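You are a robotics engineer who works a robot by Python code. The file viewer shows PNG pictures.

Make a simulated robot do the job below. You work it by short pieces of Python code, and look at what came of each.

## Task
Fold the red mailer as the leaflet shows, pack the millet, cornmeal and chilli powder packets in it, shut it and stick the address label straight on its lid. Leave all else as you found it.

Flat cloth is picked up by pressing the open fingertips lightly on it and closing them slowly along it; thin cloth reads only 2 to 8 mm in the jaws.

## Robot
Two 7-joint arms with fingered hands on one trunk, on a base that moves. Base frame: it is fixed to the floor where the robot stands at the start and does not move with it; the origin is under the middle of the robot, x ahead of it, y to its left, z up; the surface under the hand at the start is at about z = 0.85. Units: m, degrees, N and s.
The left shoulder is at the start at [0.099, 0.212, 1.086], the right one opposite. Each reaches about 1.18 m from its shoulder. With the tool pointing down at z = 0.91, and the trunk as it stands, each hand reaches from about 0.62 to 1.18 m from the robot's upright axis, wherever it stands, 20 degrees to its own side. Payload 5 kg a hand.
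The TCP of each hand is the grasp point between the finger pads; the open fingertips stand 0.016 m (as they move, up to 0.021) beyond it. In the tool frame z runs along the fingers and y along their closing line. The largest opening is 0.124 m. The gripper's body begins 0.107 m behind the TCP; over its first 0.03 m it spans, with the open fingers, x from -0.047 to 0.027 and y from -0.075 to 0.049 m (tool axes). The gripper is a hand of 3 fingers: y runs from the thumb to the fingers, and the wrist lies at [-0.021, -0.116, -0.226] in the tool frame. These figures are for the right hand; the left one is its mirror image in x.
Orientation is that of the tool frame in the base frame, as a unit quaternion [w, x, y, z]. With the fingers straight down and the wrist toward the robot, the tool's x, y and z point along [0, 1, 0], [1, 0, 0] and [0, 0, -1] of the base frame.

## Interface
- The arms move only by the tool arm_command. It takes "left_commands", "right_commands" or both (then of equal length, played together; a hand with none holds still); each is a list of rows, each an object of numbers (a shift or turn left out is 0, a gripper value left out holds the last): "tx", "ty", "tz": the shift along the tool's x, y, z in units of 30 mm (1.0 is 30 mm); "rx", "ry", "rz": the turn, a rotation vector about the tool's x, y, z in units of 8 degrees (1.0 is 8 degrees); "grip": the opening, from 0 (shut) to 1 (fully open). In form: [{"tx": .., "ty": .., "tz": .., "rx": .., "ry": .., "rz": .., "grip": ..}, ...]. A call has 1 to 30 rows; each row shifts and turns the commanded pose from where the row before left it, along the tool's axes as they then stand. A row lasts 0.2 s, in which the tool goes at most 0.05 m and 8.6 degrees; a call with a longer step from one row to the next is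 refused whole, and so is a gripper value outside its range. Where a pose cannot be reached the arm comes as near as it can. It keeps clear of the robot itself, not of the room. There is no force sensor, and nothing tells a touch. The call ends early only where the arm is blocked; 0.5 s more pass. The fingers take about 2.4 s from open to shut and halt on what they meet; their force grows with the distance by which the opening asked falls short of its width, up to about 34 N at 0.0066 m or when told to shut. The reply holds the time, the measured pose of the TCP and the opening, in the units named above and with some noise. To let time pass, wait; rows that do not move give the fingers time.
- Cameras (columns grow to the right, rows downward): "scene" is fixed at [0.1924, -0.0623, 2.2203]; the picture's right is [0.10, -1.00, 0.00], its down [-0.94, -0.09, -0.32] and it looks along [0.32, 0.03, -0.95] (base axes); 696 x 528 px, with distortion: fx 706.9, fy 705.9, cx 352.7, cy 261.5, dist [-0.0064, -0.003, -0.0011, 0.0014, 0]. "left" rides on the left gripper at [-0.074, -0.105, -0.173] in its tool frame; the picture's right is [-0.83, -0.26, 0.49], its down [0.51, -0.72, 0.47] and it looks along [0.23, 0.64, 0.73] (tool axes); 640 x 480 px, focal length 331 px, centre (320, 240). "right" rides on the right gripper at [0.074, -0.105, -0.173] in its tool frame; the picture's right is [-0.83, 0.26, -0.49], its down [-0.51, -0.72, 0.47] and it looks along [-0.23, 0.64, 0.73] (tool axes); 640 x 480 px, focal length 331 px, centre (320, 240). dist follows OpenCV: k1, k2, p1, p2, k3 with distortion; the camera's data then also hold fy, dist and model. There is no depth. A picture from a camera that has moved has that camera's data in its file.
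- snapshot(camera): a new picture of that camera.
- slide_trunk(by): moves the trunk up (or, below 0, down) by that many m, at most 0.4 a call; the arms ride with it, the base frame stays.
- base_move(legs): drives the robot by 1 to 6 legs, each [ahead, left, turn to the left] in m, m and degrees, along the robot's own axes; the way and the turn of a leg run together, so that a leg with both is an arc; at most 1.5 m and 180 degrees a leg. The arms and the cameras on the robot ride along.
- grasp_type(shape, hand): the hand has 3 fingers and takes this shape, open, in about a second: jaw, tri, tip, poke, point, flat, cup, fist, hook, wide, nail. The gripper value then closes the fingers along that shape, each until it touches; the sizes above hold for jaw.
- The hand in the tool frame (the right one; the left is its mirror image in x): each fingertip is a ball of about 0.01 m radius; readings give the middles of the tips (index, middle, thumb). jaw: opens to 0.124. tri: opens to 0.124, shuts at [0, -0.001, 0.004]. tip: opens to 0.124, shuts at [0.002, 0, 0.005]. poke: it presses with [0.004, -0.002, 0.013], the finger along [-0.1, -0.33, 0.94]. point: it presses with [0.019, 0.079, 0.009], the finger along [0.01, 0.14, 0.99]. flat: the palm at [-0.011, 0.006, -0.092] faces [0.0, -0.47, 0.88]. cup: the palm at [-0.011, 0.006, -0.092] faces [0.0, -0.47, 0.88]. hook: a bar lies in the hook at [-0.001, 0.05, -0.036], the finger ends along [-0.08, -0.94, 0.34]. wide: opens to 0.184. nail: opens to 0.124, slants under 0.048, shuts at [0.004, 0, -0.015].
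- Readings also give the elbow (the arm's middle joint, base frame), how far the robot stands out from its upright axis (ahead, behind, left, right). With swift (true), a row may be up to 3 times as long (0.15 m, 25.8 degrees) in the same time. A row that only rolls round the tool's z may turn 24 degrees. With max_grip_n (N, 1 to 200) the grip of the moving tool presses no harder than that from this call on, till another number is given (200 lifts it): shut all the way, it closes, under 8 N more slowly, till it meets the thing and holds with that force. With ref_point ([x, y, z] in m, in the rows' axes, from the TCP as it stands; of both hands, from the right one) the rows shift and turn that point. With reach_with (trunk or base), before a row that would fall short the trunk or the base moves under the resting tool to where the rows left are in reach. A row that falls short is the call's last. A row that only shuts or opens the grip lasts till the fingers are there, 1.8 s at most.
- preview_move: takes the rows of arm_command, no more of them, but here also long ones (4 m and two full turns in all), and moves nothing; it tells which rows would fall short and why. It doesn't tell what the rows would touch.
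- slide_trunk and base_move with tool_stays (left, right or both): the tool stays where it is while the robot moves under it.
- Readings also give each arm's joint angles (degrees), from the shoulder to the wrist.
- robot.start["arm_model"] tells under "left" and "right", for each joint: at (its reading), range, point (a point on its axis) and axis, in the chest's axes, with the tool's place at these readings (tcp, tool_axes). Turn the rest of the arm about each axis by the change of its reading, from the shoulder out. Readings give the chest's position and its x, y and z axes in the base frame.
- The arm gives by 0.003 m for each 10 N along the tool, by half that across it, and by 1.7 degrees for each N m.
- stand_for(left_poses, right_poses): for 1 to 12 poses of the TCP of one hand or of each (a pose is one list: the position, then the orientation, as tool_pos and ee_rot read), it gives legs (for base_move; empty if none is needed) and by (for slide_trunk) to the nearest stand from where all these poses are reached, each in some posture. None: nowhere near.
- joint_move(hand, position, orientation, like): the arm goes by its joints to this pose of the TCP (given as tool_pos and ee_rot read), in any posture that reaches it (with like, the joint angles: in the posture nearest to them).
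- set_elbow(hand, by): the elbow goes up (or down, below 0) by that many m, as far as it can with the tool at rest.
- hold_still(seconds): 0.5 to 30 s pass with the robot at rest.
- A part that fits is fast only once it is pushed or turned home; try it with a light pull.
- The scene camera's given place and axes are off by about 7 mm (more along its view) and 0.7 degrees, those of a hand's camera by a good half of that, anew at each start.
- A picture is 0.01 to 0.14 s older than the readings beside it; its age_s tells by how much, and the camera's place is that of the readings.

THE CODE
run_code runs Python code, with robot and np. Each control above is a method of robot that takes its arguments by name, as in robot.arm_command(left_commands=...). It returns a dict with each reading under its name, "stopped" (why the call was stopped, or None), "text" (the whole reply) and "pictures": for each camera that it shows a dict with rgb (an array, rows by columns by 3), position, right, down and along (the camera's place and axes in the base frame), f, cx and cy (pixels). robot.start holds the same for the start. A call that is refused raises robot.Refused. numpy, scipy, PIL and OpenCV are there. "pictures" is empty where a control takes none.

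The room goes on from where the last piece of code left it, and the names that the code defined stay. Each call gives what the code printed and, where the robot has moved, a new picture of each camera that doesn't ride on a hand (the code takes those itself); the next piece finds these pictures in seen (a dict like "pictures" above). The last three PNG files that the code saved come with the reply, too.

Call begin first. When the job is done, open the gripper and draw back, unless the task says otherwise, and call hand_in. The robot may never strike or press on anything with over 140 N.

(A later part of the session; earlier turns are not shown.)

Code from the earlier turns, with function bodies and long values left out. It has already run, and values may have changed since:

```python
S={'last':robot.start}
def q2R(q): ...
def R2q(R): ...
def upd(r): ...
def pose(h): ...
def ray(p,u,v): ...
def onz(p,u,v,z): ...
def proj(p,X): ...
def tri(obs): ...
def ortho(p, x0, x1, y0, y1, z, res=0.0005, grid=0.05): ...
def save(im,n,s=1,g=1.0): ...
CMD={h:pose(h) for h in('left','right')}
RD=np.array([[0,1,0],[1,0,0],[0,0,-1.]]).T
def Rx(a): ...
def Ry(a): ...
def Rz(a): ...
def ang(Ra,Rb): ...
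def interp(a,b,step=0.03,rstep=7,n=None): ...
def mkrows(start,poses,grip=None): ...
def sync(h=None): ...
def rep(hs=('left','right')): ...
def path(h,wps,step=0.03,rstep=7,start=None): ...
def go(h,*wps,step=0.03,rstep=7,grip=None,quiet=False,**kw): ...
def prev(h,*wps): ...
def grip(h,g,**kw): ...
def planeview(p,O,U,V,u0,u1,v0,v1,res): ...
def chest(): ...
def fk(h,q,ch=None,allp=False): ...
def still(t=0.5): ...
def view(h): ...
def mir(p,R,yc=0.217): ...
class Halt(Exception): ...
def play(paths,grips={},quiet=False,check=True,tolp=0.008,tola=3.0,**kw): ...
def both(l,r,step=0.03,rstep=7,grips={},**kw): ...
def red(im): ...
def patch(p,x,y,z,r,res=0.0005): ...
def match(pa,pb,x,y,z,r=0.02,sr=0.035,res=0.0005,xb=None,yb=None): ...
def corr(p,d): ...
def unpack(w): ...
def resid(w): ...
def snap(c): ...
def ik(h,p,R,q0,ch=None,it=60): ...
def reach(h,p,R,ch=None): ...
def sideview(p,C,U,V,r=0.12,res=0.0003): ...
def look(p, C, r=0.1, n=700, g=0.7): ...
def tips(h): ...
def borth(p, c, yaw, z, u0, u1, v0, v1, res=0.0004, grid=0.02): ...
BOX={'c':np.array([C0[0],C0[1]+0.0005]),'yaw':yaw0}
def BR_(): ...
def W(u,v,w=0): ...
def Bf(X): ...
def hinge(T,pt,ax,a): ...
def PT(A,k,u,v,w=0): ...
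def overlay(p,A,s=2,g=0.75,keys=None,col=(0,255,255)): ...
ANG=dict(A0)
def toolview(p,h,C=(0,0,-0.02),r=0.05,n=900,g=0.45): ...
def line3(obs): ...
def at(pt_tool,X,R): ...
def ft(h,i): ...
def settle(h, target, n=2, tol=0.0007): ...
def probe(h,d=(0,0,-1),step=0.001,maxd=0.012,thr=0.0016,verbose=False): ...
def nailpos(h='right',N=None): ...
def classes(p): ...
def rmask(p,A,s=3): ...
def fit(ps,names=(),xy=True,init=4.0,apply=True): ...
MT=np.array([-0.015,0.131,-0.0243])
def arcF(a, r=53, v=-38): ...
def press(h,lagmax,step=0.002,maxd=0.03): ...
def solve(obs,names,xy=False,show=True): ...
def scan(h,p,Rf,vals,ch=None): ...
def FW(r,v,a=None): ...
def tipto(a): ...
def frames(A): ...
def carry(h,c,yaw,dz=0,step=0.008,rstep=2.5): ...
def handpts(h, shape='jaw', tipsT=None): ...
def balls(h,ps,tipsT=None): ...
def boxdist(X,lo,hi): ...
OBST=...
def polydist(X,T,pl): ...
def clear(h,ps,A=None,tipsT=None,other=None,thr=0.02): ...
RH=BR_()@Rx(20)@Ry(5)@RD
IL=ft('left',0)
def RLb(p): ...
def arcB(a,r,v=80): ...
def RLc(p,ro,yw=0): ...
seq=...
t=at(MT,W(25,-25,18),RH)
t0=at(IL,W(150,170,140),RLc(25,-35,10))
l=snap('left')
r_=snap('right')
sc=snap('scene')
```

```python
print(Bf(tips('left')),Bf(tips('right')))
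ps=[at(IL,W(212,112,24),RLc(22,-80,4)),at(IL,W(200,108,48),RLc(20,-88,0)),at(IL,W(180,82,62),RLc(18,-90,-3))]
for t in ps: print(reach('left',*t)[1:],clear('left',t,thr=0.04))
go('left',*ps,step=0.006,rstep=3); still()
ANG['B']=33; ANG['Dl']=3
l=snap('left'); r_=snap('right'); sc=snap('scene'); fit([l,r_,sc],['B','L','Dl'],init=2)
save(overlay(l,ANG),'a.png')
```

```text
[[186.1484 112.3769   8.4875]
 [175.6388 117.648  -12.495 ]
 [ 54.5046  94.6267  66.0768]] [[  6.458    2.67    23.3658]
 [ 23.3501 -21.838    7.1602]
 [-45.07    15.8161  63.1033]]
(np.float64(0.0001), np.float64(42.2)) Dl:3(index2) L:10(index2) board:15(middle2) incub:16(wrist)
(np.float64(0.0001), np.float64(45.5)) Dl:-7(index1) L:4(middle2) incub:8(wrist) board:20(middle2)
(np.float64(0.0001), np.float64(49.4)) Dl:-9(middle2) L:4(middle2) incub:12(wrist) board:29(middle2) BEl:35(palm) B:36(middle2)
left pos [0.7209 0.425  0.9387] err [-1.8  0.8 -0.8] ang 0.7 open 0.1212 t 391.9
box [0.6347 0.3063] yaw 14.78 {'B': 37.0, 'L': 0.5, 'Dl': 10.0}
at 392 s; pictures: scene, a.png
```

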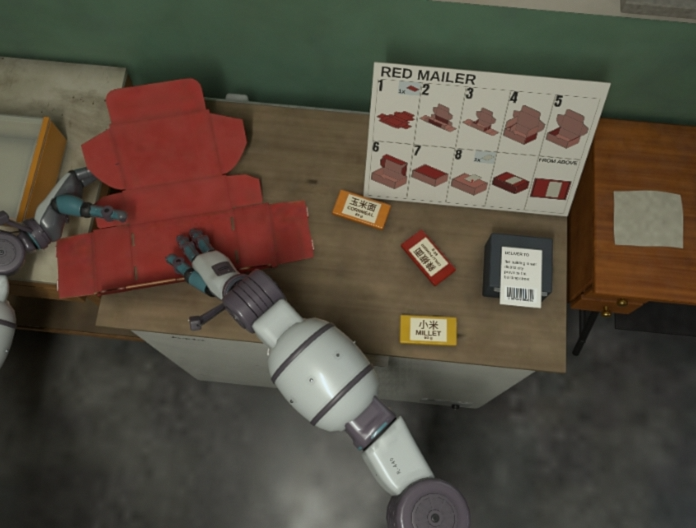

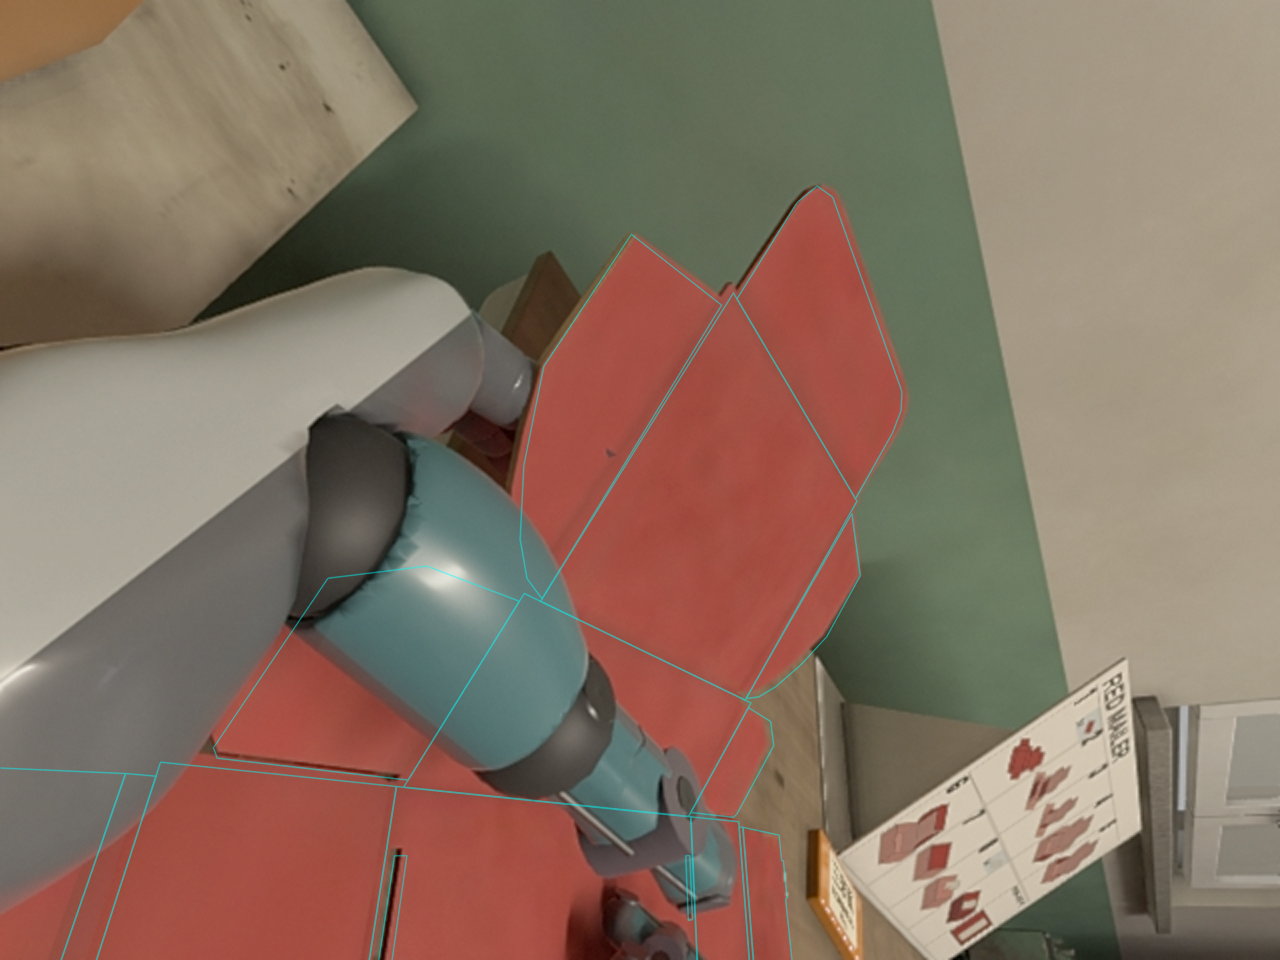

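```python
IL=ft('left',0)
seq=[(45,120,(16,-88,-6)),(55,113,(14,-84,-9)),(65,108,(12,-80,-12)),(75,105,(10,-77,-14)),(85,103,(8,-75,-15)),(92,102,(6,-75,-15))]
ps=[]
for a,r,o in seq:
    t=at(IL,arcB(a,r,80),RLc(*o)); ps.append(t); print(a,reach('left',*t)[1:],clear('left',t,dict(B=a,Dl=0,L=0),other=(CMD['right'],),thr=0.025))
go('left',*ps,step=0.006,rstep=3); still()
ANG['B']=92; ANG['Dl']=3
l=snap('left'); r_=snap('right'); sc=snap('scene'); fit([l,r_,sc],['B','L','Dl'],init=2)
save(overlay(l,ANG),'a.png'); save(overlay(r_,ANG),'b.png')
```

```text
45 (np.float64(0.0001), np.float64(49.3)) Dl:-6(index1) L:0(index2)
55 (np.float64(0.0001), np.float64(50.9)) Dl:-4(index1) L:0(index2)
65 (np.float64(0.0001), np.float64(52.1)) Dl:-1(index1) L:0(index2) B:23(middle2)
75 (np.float64(0.0001), np.float64(52.3)) L:0(index2) Dl:3(index2) B:18(middle2)
85 (np.float64(0.0001), np.float64(52.4)) L:0(index2) Dl:4(index2) B:14(middle2) BEl:22(middle2)
92 (np.float64(0.0001), np.float64(52.2)) L:0(index2) Dl:4(index2) B:11(middle2) BEl:19(middle2)
left pos [0.6267 0.4128 0.9678] err [-0.9  1.7  2. ] ang 0.4 open 0.1212 t 396.8
box [0.633 0.306] yaw 15.68 {'B': 90.0, 'L': 0.0, 'Dl': 5.0}
at 397 s; pictures: scene, a.png, b.png
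```

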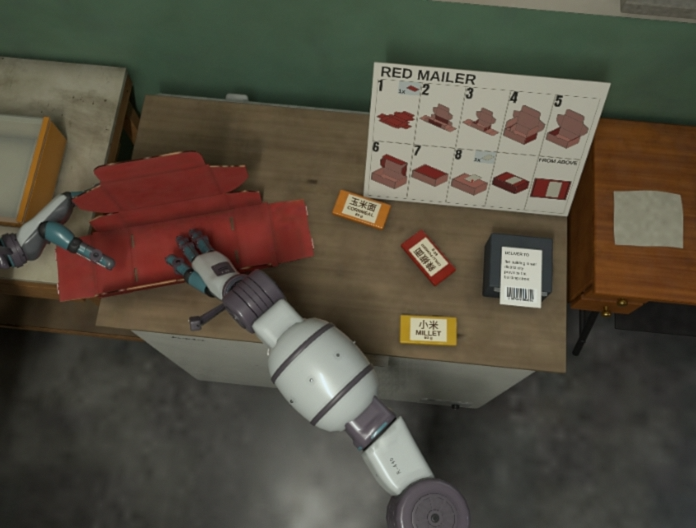

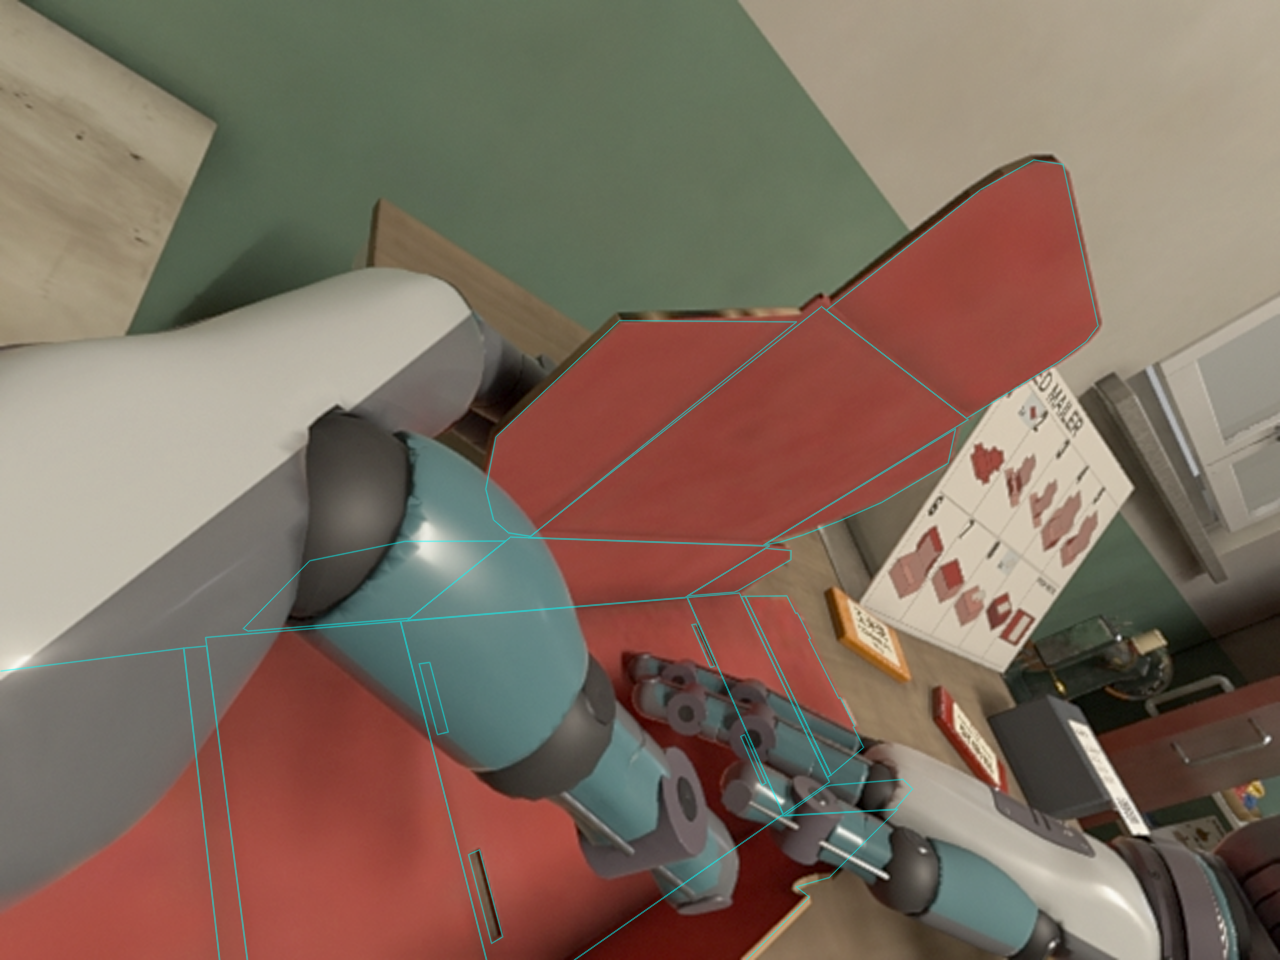

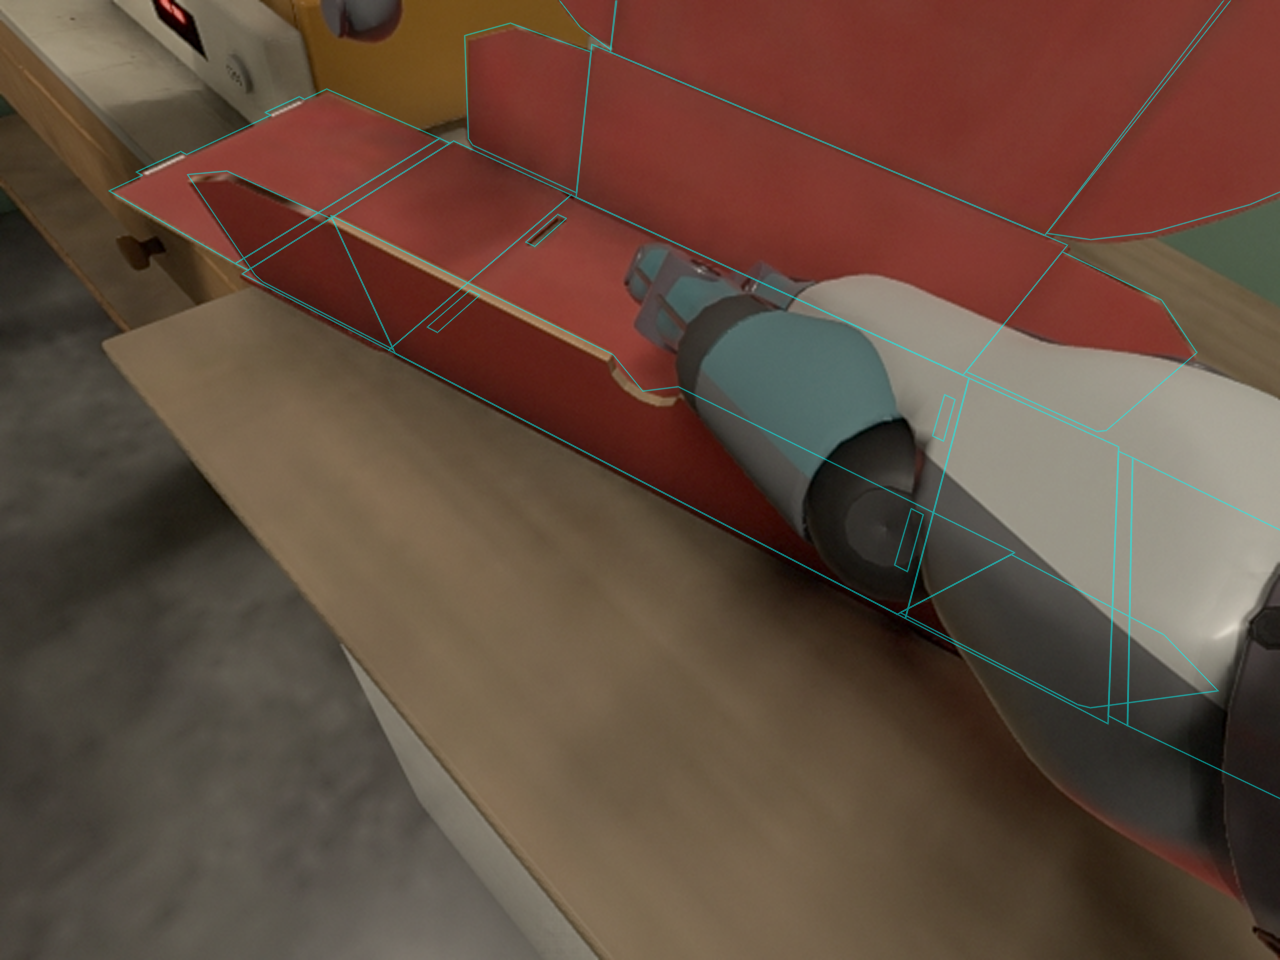

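```python
def foldB(angs,r=102,o=(4,-75,-15),show=False):
    ps=[at(IL,arcB(a,r,80),RLc(*o)) for a in angs]
    if show: print(clear('left',ps[-1],dict(B=angs[-1],Dl=0,L=0),other=(CMD['right'],),thr=0.025),'|',clear('right',CMD['right'],dict(B=angs[-1]),thr=0.03))
    go('left',*ps,step=0.006,rstep=3); still()
def meas(names,cams=('left','right','scene'),xy=True,init=2,out='a.png',showc=None):
    PP={c:snap(c) for c in cams}; fit(list(PP.values()),names,xy=xy,init=init); S['PP']=PP
    if out:
        sh=showc or [c for c in cams if c!='scene']
        save(np.hstack([overlay(PP[c],ANG,2 if len(sh)==1 else 1.2) for c in sh]),out)
    return PP
foldB([98,104,110,116],show=True); ANG['B']=114; meas(['B','L'],out='a.png')
foldB([110,100,90,80,70,62]); still(1); ANG['B']=84; _=meas(['B','L'],out='b.png')
```

```text
L:1(middle2) B:2(middle2) Dl:5(middle2) BEl:11(middle2) FEl:21(thumb2) F:23(thumb2) | board:-10(middle2) base:-9(middle2) F:-1(thumb1) FEr:24(palm)
left pos [0.5831 0.3992 0.9583] err [-0.7 -0.2  0.7] ang 0.2 open 0.1201 t 399.8
box [0.6337 0.3035] yaw 15.83 {'B': 116.0, 'L': 1.0}
left pos [0.6709 0.4222 0.9487] err [-1.9  0.3  1.8] ang 0.5 open 0.1183 t 404.1
box [0.6337 0.3078] yaw 15.90 {'B': 78.0, 'L': -5.2}
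at 406 s; pictures: scene, a.png, b.png
```

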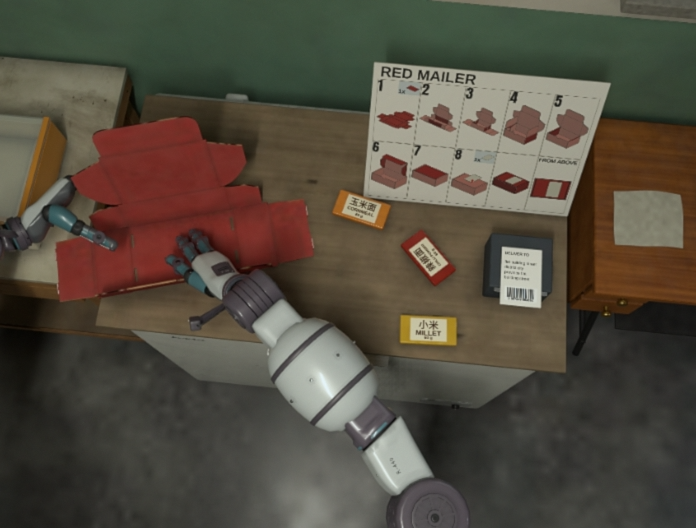

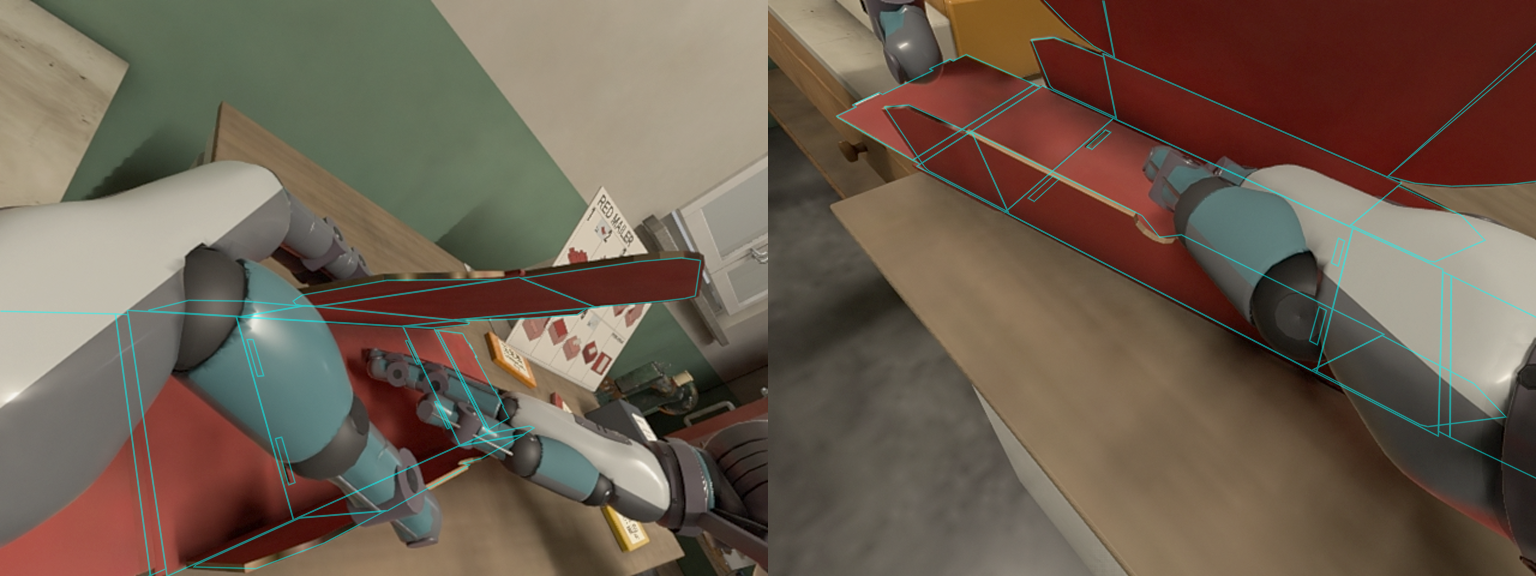

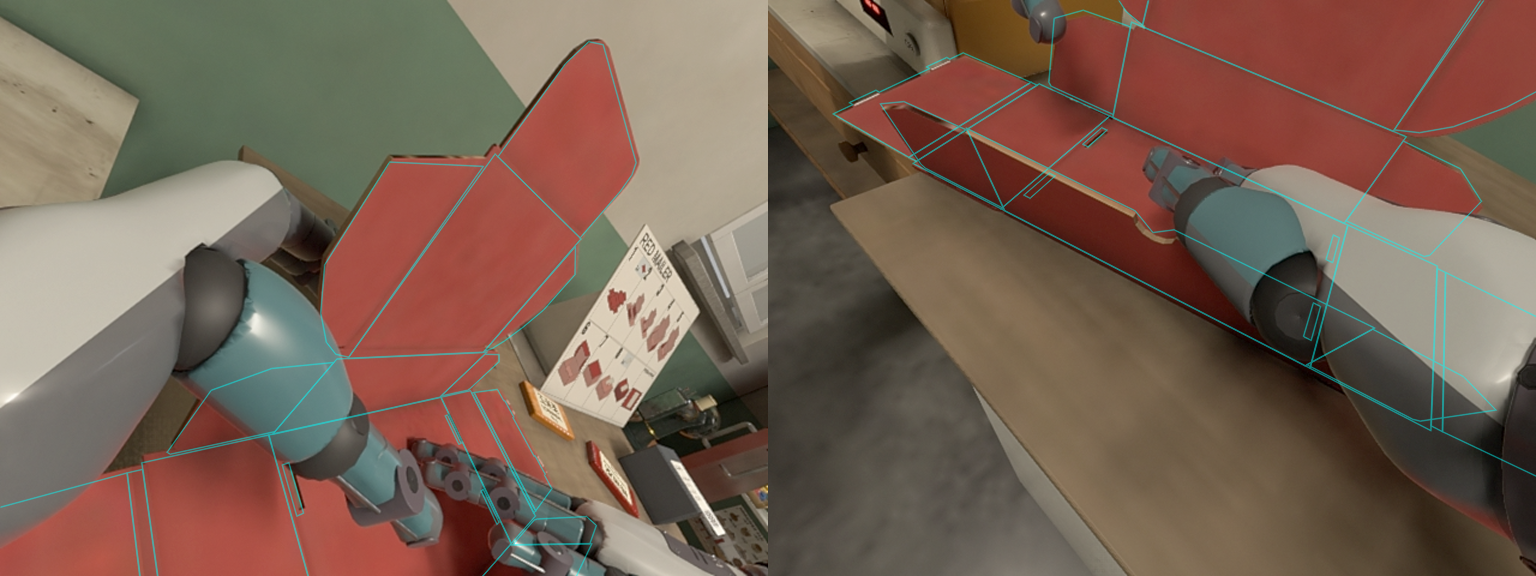

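```python
BOX['c']=np.array([0.6337,0.305]); ANG['L']=0
foldB([75,90,105,113,118,122],show=True); ANG['B']=121; meas(['B'],out=None)
foldB([112,100,90,80,68]); still(1); ANG['B']=82; _=meas(['B'],out='b.png')
```

```text
L:-4(middle2) B:-2(middle2) Dl:1(middle2) BEl:7(middle2) FEl:21(thumb2) F:23(thumb2) | board:-10(middle2) base:-9(middle2) F:-1(thumb1) FEr:25(palm)
left pos [0.5733 0.3957 0.9539] err [-1.4  0.2  0.6] ang 0.3 open 0.123 t 410.2
box [0.6342 0.304 ] yaw 15.60 {'B': 123.0}
left pos [0.6639 0.4208 0.9537] err [-1.   1.   1.4] ang 0.3 open 0.123 t 414.9
box [0.6314 0.303 ] yaw 15.60 {'B': 85.2}
at 416 s; pictures: scene, b.png
```

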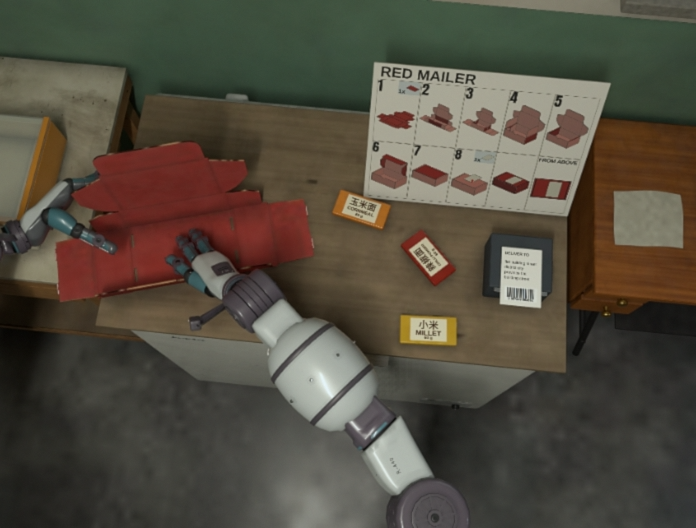

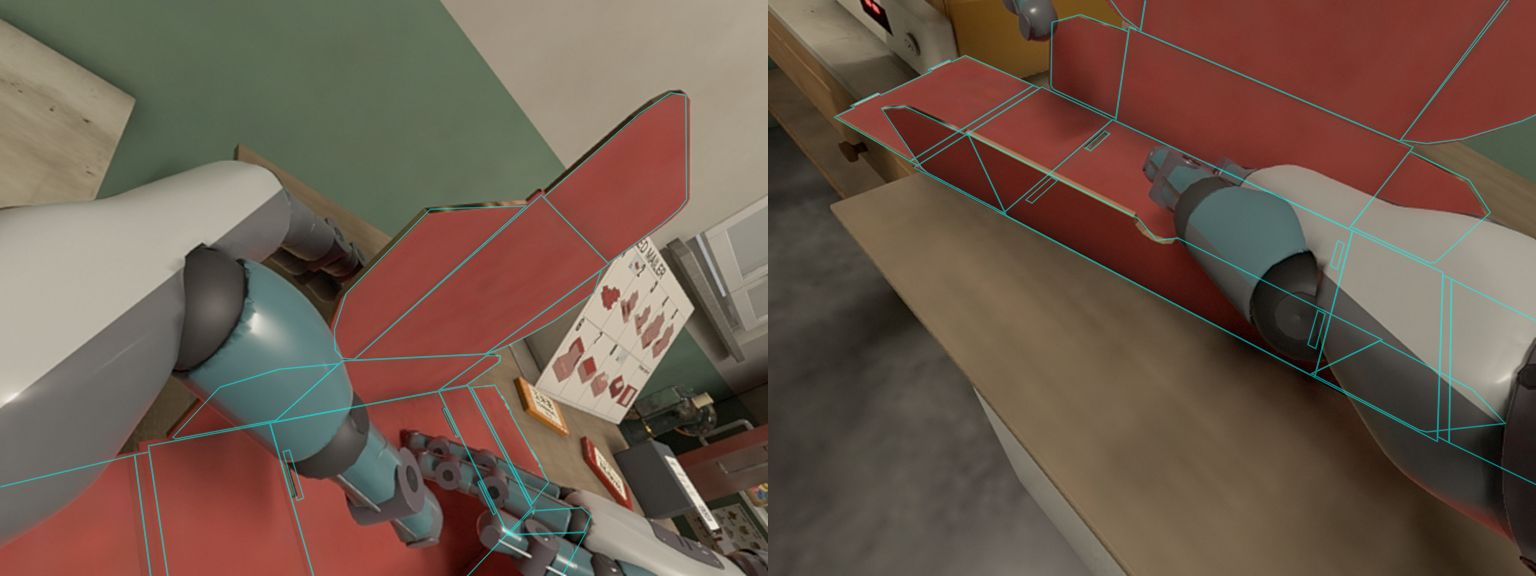

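```python
ANG['Dl']=0
go('left',CMD['left'][0]+BR_()@[0.0,0.10,0.04],step=0.015)
go('right',CMD['right'][0]+[0,0,0.03],step=0.01,tolp=0.02); go('right',CMD['right'][0]+BR_()@[-0.05,0,0.08],CMD['right'][0]+BR_()@[-0.2,-0.02,0.08]); still(); sync()
grip('left',0.75)
RHL=BR_()@Rz(-90)@RD
mid=(ft('left',0)+ft('left',1))/4+ft('left',2)/2
t=at(mid,W(18,25,22),RHL); print(reach('left',*t),clear('left',t,dict(F=120),thr=0.03))
go('left',(CMD['left'][0]+BR_()@[-0.03,0,0.08],BR_()@Rz(-40)@Rx(-30)@RD),(t[0]+BR_()@[-0.02,0,0.13],RHL))
_=meas(['B','F'],out='a.png')
```

```text
left pos [0.6357 0.5152 0.9922] err [-2.3 -0.9 -0.1] ang 0.2 open 0.123 t 418.5
right pos [0.5348 0.2514 0.8831] err [-0.1  0.9 -0. ] ang 0.4 open 0.0001 t 419.8
right pos [0.3469 0.178  0.9647] err [-0.7  0.5  1.6] ang 0.4 open 0.0001 t 422.4
left opening 0.0921 [[-0.0078, 0.0569, 0.0045], [0.0173, 0.0557, 0.0048], [0.0013, -0.0571, 0.0032]]
(array([121.,  17., -63.,  35.,  97., -80., -59.]), np.float64(0.0001), np.float64(33.0)) base:10(thumb2) board:11(thumb2) Sl:22(thumb2) T:23(wrist) L:24(wrist) Dl:25(wrist) B:29(middle2)
left pos [0.6206 0.3255 1.0211] err [0.6 0.2 1.2] ang 0.3 open 0.092 t 428.6
box [0.6304 0.304 ] yaw 15.60 {'B': 83.2, 'F': 85.2}
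at 429 s; pictures: scene, a.png
```

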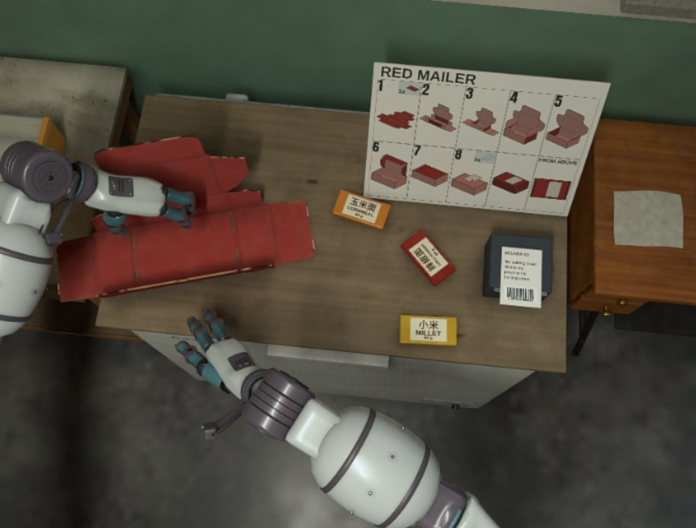

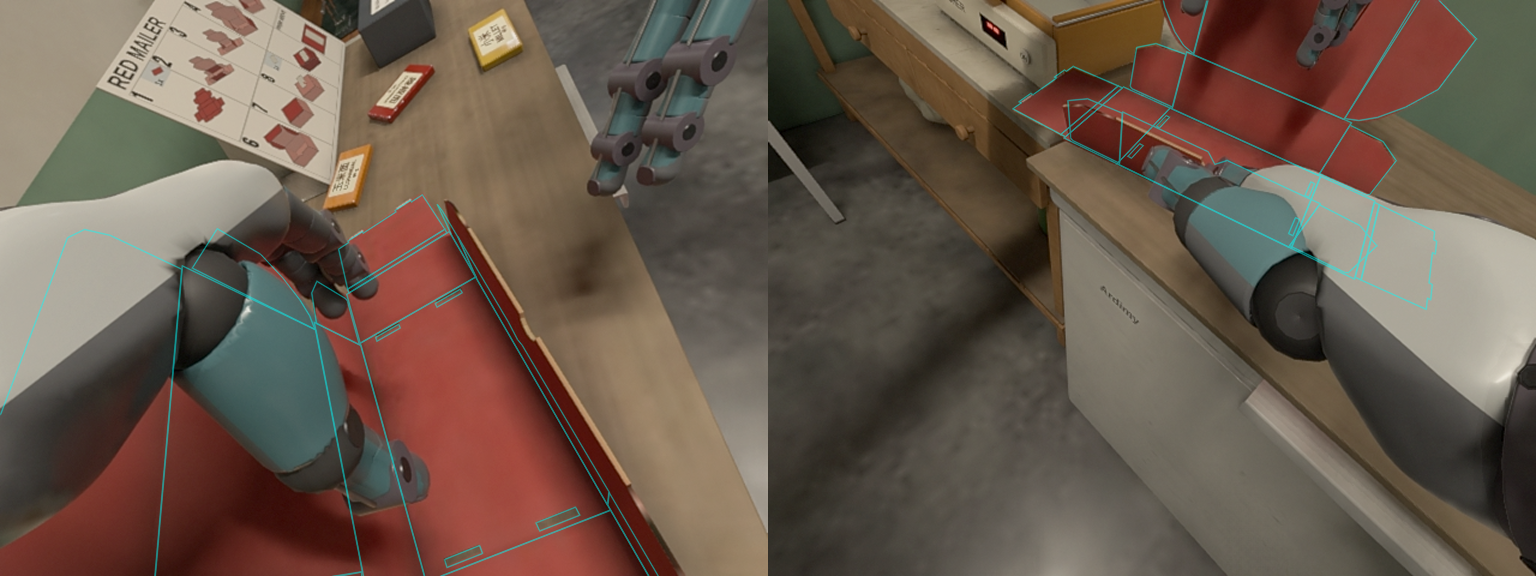

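```python
BOX['c']=np.array([0.633,0.3045]); ANG['F']=77; ANG['B']=84
t=at(mid,W(14,25,22),RHL); go('left',(t[0]+[0,0,0.05],RHL),t); settle('left',t); press('left',0.005)
RR=BR_()@Ry(-8)@RD
ps=[at(MT,arcF(a_,52,-15),RR) for a_ in (66,80,95,105,112,119)]
print(clear('right',ps[-1],dict(F=119),other=(CMD['left'],)))
go('right',at(MT,W(-135,-15,55),RR)); settle('right',CMD['right'])
go('right',*ps,step=0.006); still()
go('right',at(MT,W(-125,-15,55),RR),step=0.008)
go('right',at(MT,W(-170,-150,120),BR_()@Rz(30)@RD)); still(1)
ANG['F']=87; PP=meas(['B'],out=None); save(overlay(PP['right'],ANG),'a.png'); save(overlay(PP['left'],ANG),'b.png')
```

```text
left pos [0.6384 0.3337 0.8913] err [1.4 2.6 1.4] ang 0.4 open 0.092 t 430.3
left lags [0.8, -0.6, -1.6, 0.8, 0.9, 3.4, 5.1] ang 0.4 tips [[1.8, -31.2, 12.9], [24.1, -29.2, 13.3], [11.1, 82.8, 13.9]]
F:0(middle2) hand:41(middle2/index1)
right pos [0.3815 0.2309 0.8761] err [ 0.2 -3.3 -0.6] ang 0.3 open 0.0001 t 438.2
right pos [0.4568 0.2577 0.8719] err [-2.   1.8  0.6] ang 0.3 open 0.0001 t 444.9
right pos [0.3895 0.2394 0.8792] err [-1.4  2.5  2.5] ang 0.4 open 0.0001 t 447.9
right pos [0.4071 0.0331 0.9623] err [-0.1  1.9  2.6] ang 0.1 open 0.0001 t 450.5
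box [0.6325 0.303 ] yaw 15.07 {'B': 83.5}
at 452 s; pictures: scene, a.png, b.png
```

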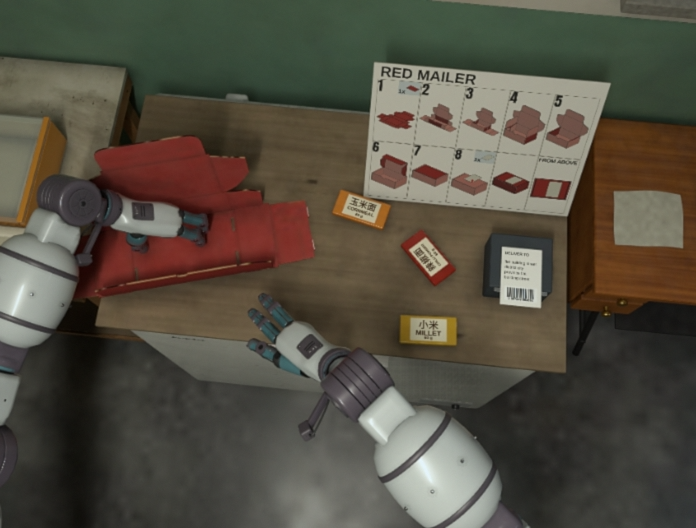

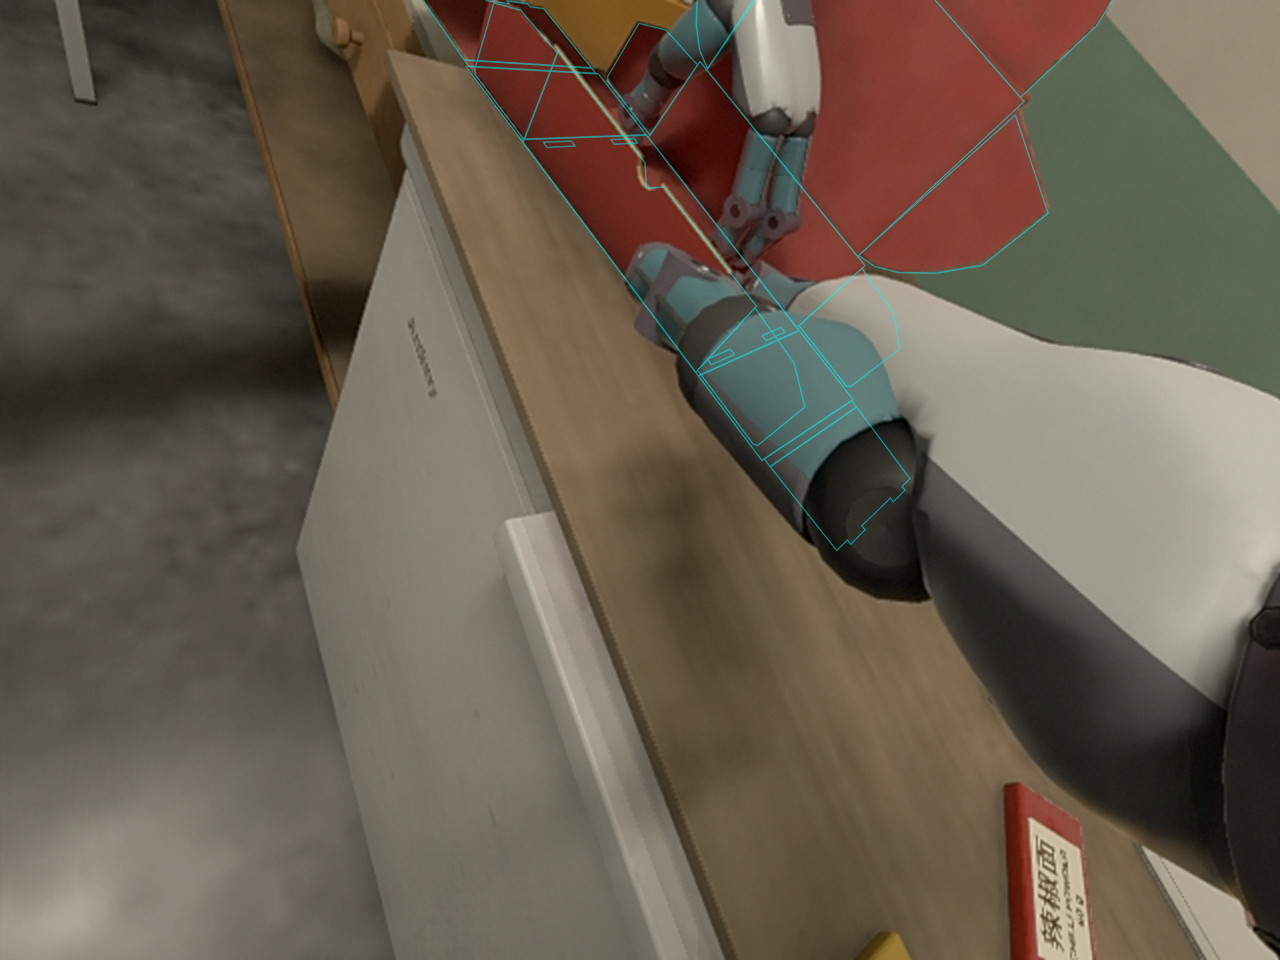

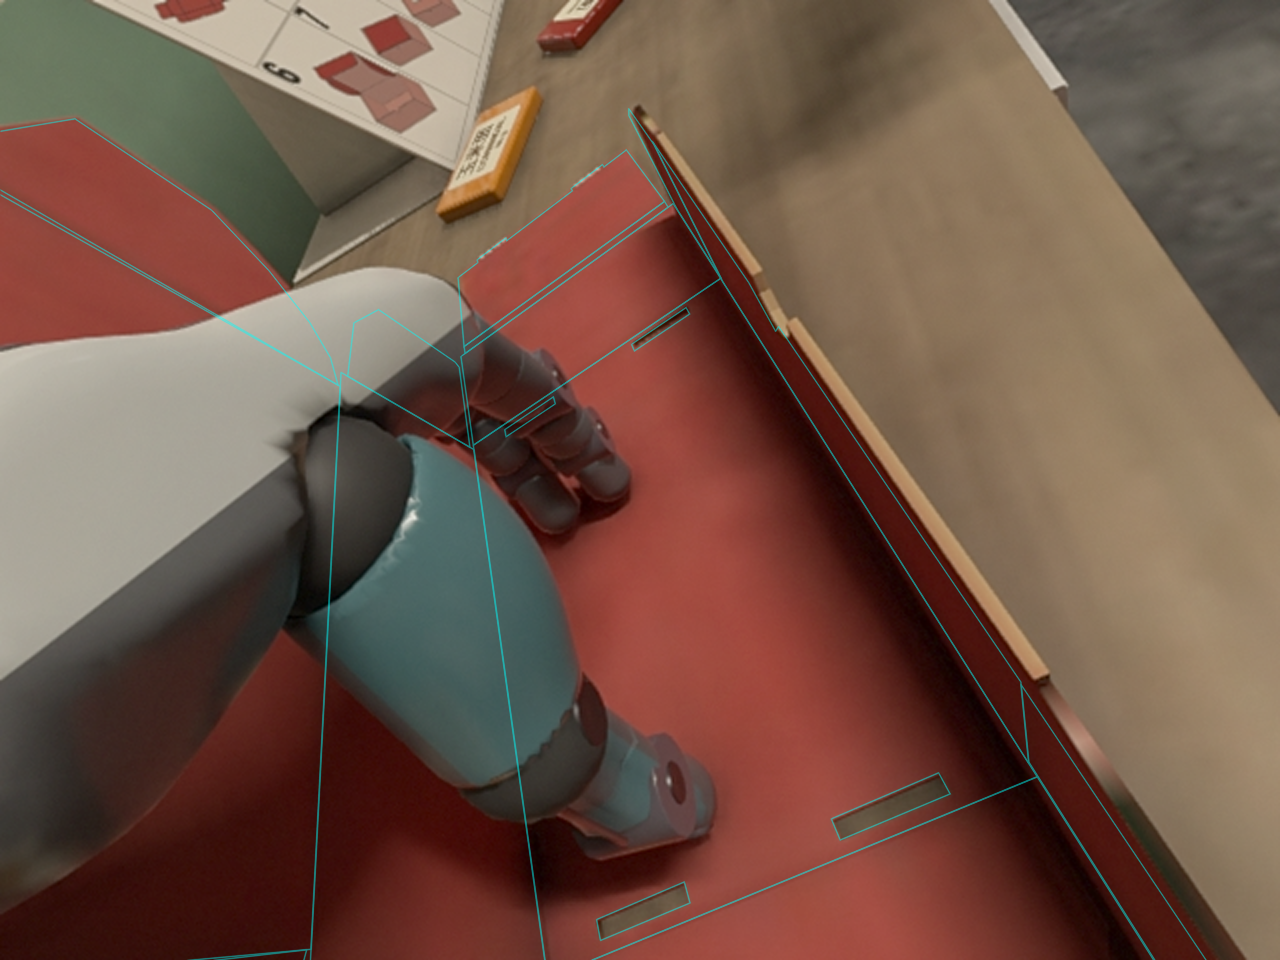

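```python
ANG['F']=86
r=upd(robot.grasp_type(shape='poke',hand='right')); still(); sync('right'); PK=ft('right',0); print(S['last']['right_fingertips'])
def earpt(k,e,r=48,hh=38,off=-11):
    su=1 if k[0]=='B' else -1; sv=1 if k[2]=='l' else -1
    return PT({**ANG,k:e},k,su*(70+hh),sv*(104.5+r),off)
RE=BR_()@Ry(15)@Rx(65)@RD
for k in('BEr','FEr'):
  for e in(-8,0,30,60,90,122):
    t=at(PK,earpt(k,e),RE); A={k:max(e,0)}
    if k=='FEr': A['BEr']=90
    print(k,e,Bf(earpt(k,e)).round(),reach('right',*t)[1:],clear('right',t,A,other=(CMD['left'],),thr=0.015))
```

```text
[[0.0044, 0.0023, 0.004], [-0.0134, -0.004, -0.0559], [0.01, -0.0047, -0.0474]]
BEr -8 [  92. -151.   36.] (np.float64(0.0908), np.float64(22.9)) BEr:8(index2)
BEr 0 [  85. -152.   37.] (np.float64(0.0847), np.float64(22.9)) BEr:1(index2)
BEr 30 [  60. -152.   39.] (np.float64(0.0585), np.float64(22.9)) BEr:1(index2)
BEr 60 [  38. -138.   42.] (np.float64(0.0317), np.float64(22.9)) BEr:1(index2)
BEr 90 [  27. -115.   43.] (np.float64(0.0174), np.float64(8.9)) BEr:1(index2) hand:47(index2/middle1)
BEr 122 [ 28. -88.  43.] (np.float64(0.0016), np.float64(10.3)) BEr:1(index2) hand:21(index2/middle1)
FEr -8 [ -90. -151.   37.] (np.float64(0.0002), np.float64(46.3)) FEr:-4(index2)
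FEr 0 [ -84. -152.   37.] (np.float64(0.0002), np.float64(46.3)) FEr:-9(index2)
FEr 30 [ -58. -152.   39.] (np.float64(0.0001), np.float64(46.5)) FEr:1(index2)
FEr 60 [ -37. -138.   40.] (np.float64(0.0001), np.float64(42.3)) FEr:1(index2)
FEr 90 [ -25. -115.   41.] (np.float64(0.0001), np.float64(40.8)) FEr:1(index2)
FEr 122 [-26. -88.  41.] (np.float64(0.0001), np.float64(44.4)) FEr:1(index2) BEr:14(index2) hand:41(index2/index1)
at 453 s; pictures: scene
```

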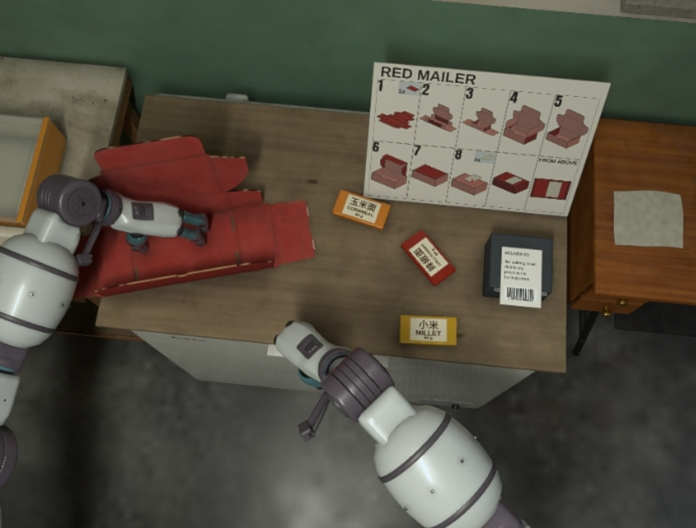

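```python
go('left',CMD['left'][0]+[0,0,0.02],step=0.01,tolp=0.02)
r=upd(robot.base_move(legs=[[0.18,0,0]],tool_stays='both')); print(r['robot x, y, heading'],r['stopped']); still(); sync()
t=at(mid,W(10,30,22),RHL); go('left',t); settle('left',t); press('left',0.005)
PP=meas(['B'],out=None)
for k in('BEr','FEr'):
  for e in(-8,60,122):
    t=at(PK,earpt(k,e),RE); A={k:max(e,0)}
    print(k,e,reach('right',*t)[1:],clear('right',t,A,other=(CMD['left'],),thr=0.015))
for q_ in[(0,-230,120),(95,-205,45),(95,-160,38)]:
    t=at(PK,W(*q_),RE); print(q_,reach('right',*t)[1:],clear('right',t,thr=0.05))
```

```text
left pos [0.6348 0.332  0.8963] err [-2.2  0.9  0.4] ang 0.4 open 0.0922 t 454.0
[-0.1908, 0.2146, -0.8] None
left pos [0.632  0.3336 0.891 ] err [0.5 0.2 1.1] ang 0.3 open 0.0922 t 459.3
left lags [-0.8, -1.5, -1.0, 0.2, 1.3, 4.4, 6.1] ang 0.9 tips [[-1.0, -26.7, 13.8], [22.4, -26.7, 13.4], [6.6, 87.5, 14.1]]
box [0.6325 0.303 ] yaw 15.07 {'B': 83.5}
BEr -8 (np.float64(0.0002), np.float64(46.4)) BEr:6(index2)
BEr 60 (np.float64(0.0002), np.float64(47.4)) BEr:0(index2)
BEr 122 (np.float64(0.0001), np.float64(51.2)) BEr:1(index2) hand:24(index2/middle1)
FEr -8 (np.float64(0.0001), np.float64(45.5)) FEr:-2(index2)
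FEr 60 (np.float64(0.0001), np.float64(47.7)) FEr:1(index2)
FEr 122 (np.float64(0.0001), np.float64(52.2)) FEr:0(index2) hand:43(index2/index1)
(0, -230, 120) (np.float64(0.0002), np.float64(41.7)) 
(95, -205, 45) (np.float64(0.0002), np.float64(43.8)) board:26(middle1) BEr:29(index2) leaflet:34(wrist) Ir:42(index2) Mr:45(index2) Sr:47(index2)
(95, -160, 38) (np.float64(0.0002), np.float64(45.9)) BEr:9(index2) board:19(middle1) Sr:34(index2) Mr:40(index2) Ir:43(index2) leaflet:45(wrist) B:48(index2)
at 465 s; pictures: scene
```

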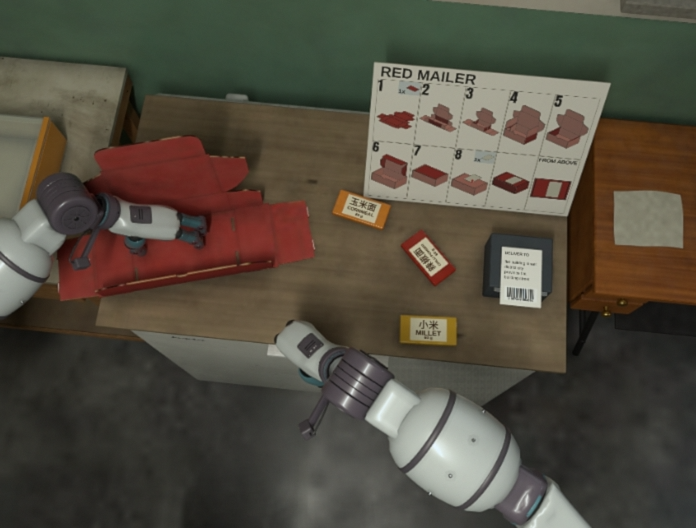

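```python
go('right',at(PK,W(-60,-240,130),RE),at(PK,W(60,-205,70),RE),at(PK,W(95,-195,42),RE)); settle('right',CMD['right'])
go('right',at(PK,W(96,-154,38),RE),step=0.008)
go('right',*[at(PK,earpt('BEr',e),RE) for e in (0,12,24,36,48,60,72,84,96,108,120)],step=0.008); still()
ANG['BEr']=120; a=snap('right'); o1=overlay(a,ANG,1.2)
go('right',at(PK,W(26,-115,43),RE),at(PK,W(22,-165,50),RE),step=0.01); still()
ANG['BEr']=90; b=snap('right'); save(np.hstack([o1,overlay(b,ANG,1.2)]),'a.png'); save(overlay(snap('left'),ANG),'b.png')
```

```text
right pos [0.7731 0.1311 0.9016] err [-0.6 -2.3 -2.8] ang 0.3 open 0.0001 t 469.8
right pos [0.7655 0.1747 0.902 ] err [1.5 1.5 1.6] ang 0.5 open 0.0001 t 473.7
right pos [0.6822 0.2172 0.9065] err [ 1. -0.  1.] ang 0.5 open 0.0001 t 478.6
right pos [0.6957 0.1437 0.9128] err [0.3 0.3 0.4] ang 0.5 open 0.0001 t 481.5
at 482 s; pictures: scene, a.png, b.png
```

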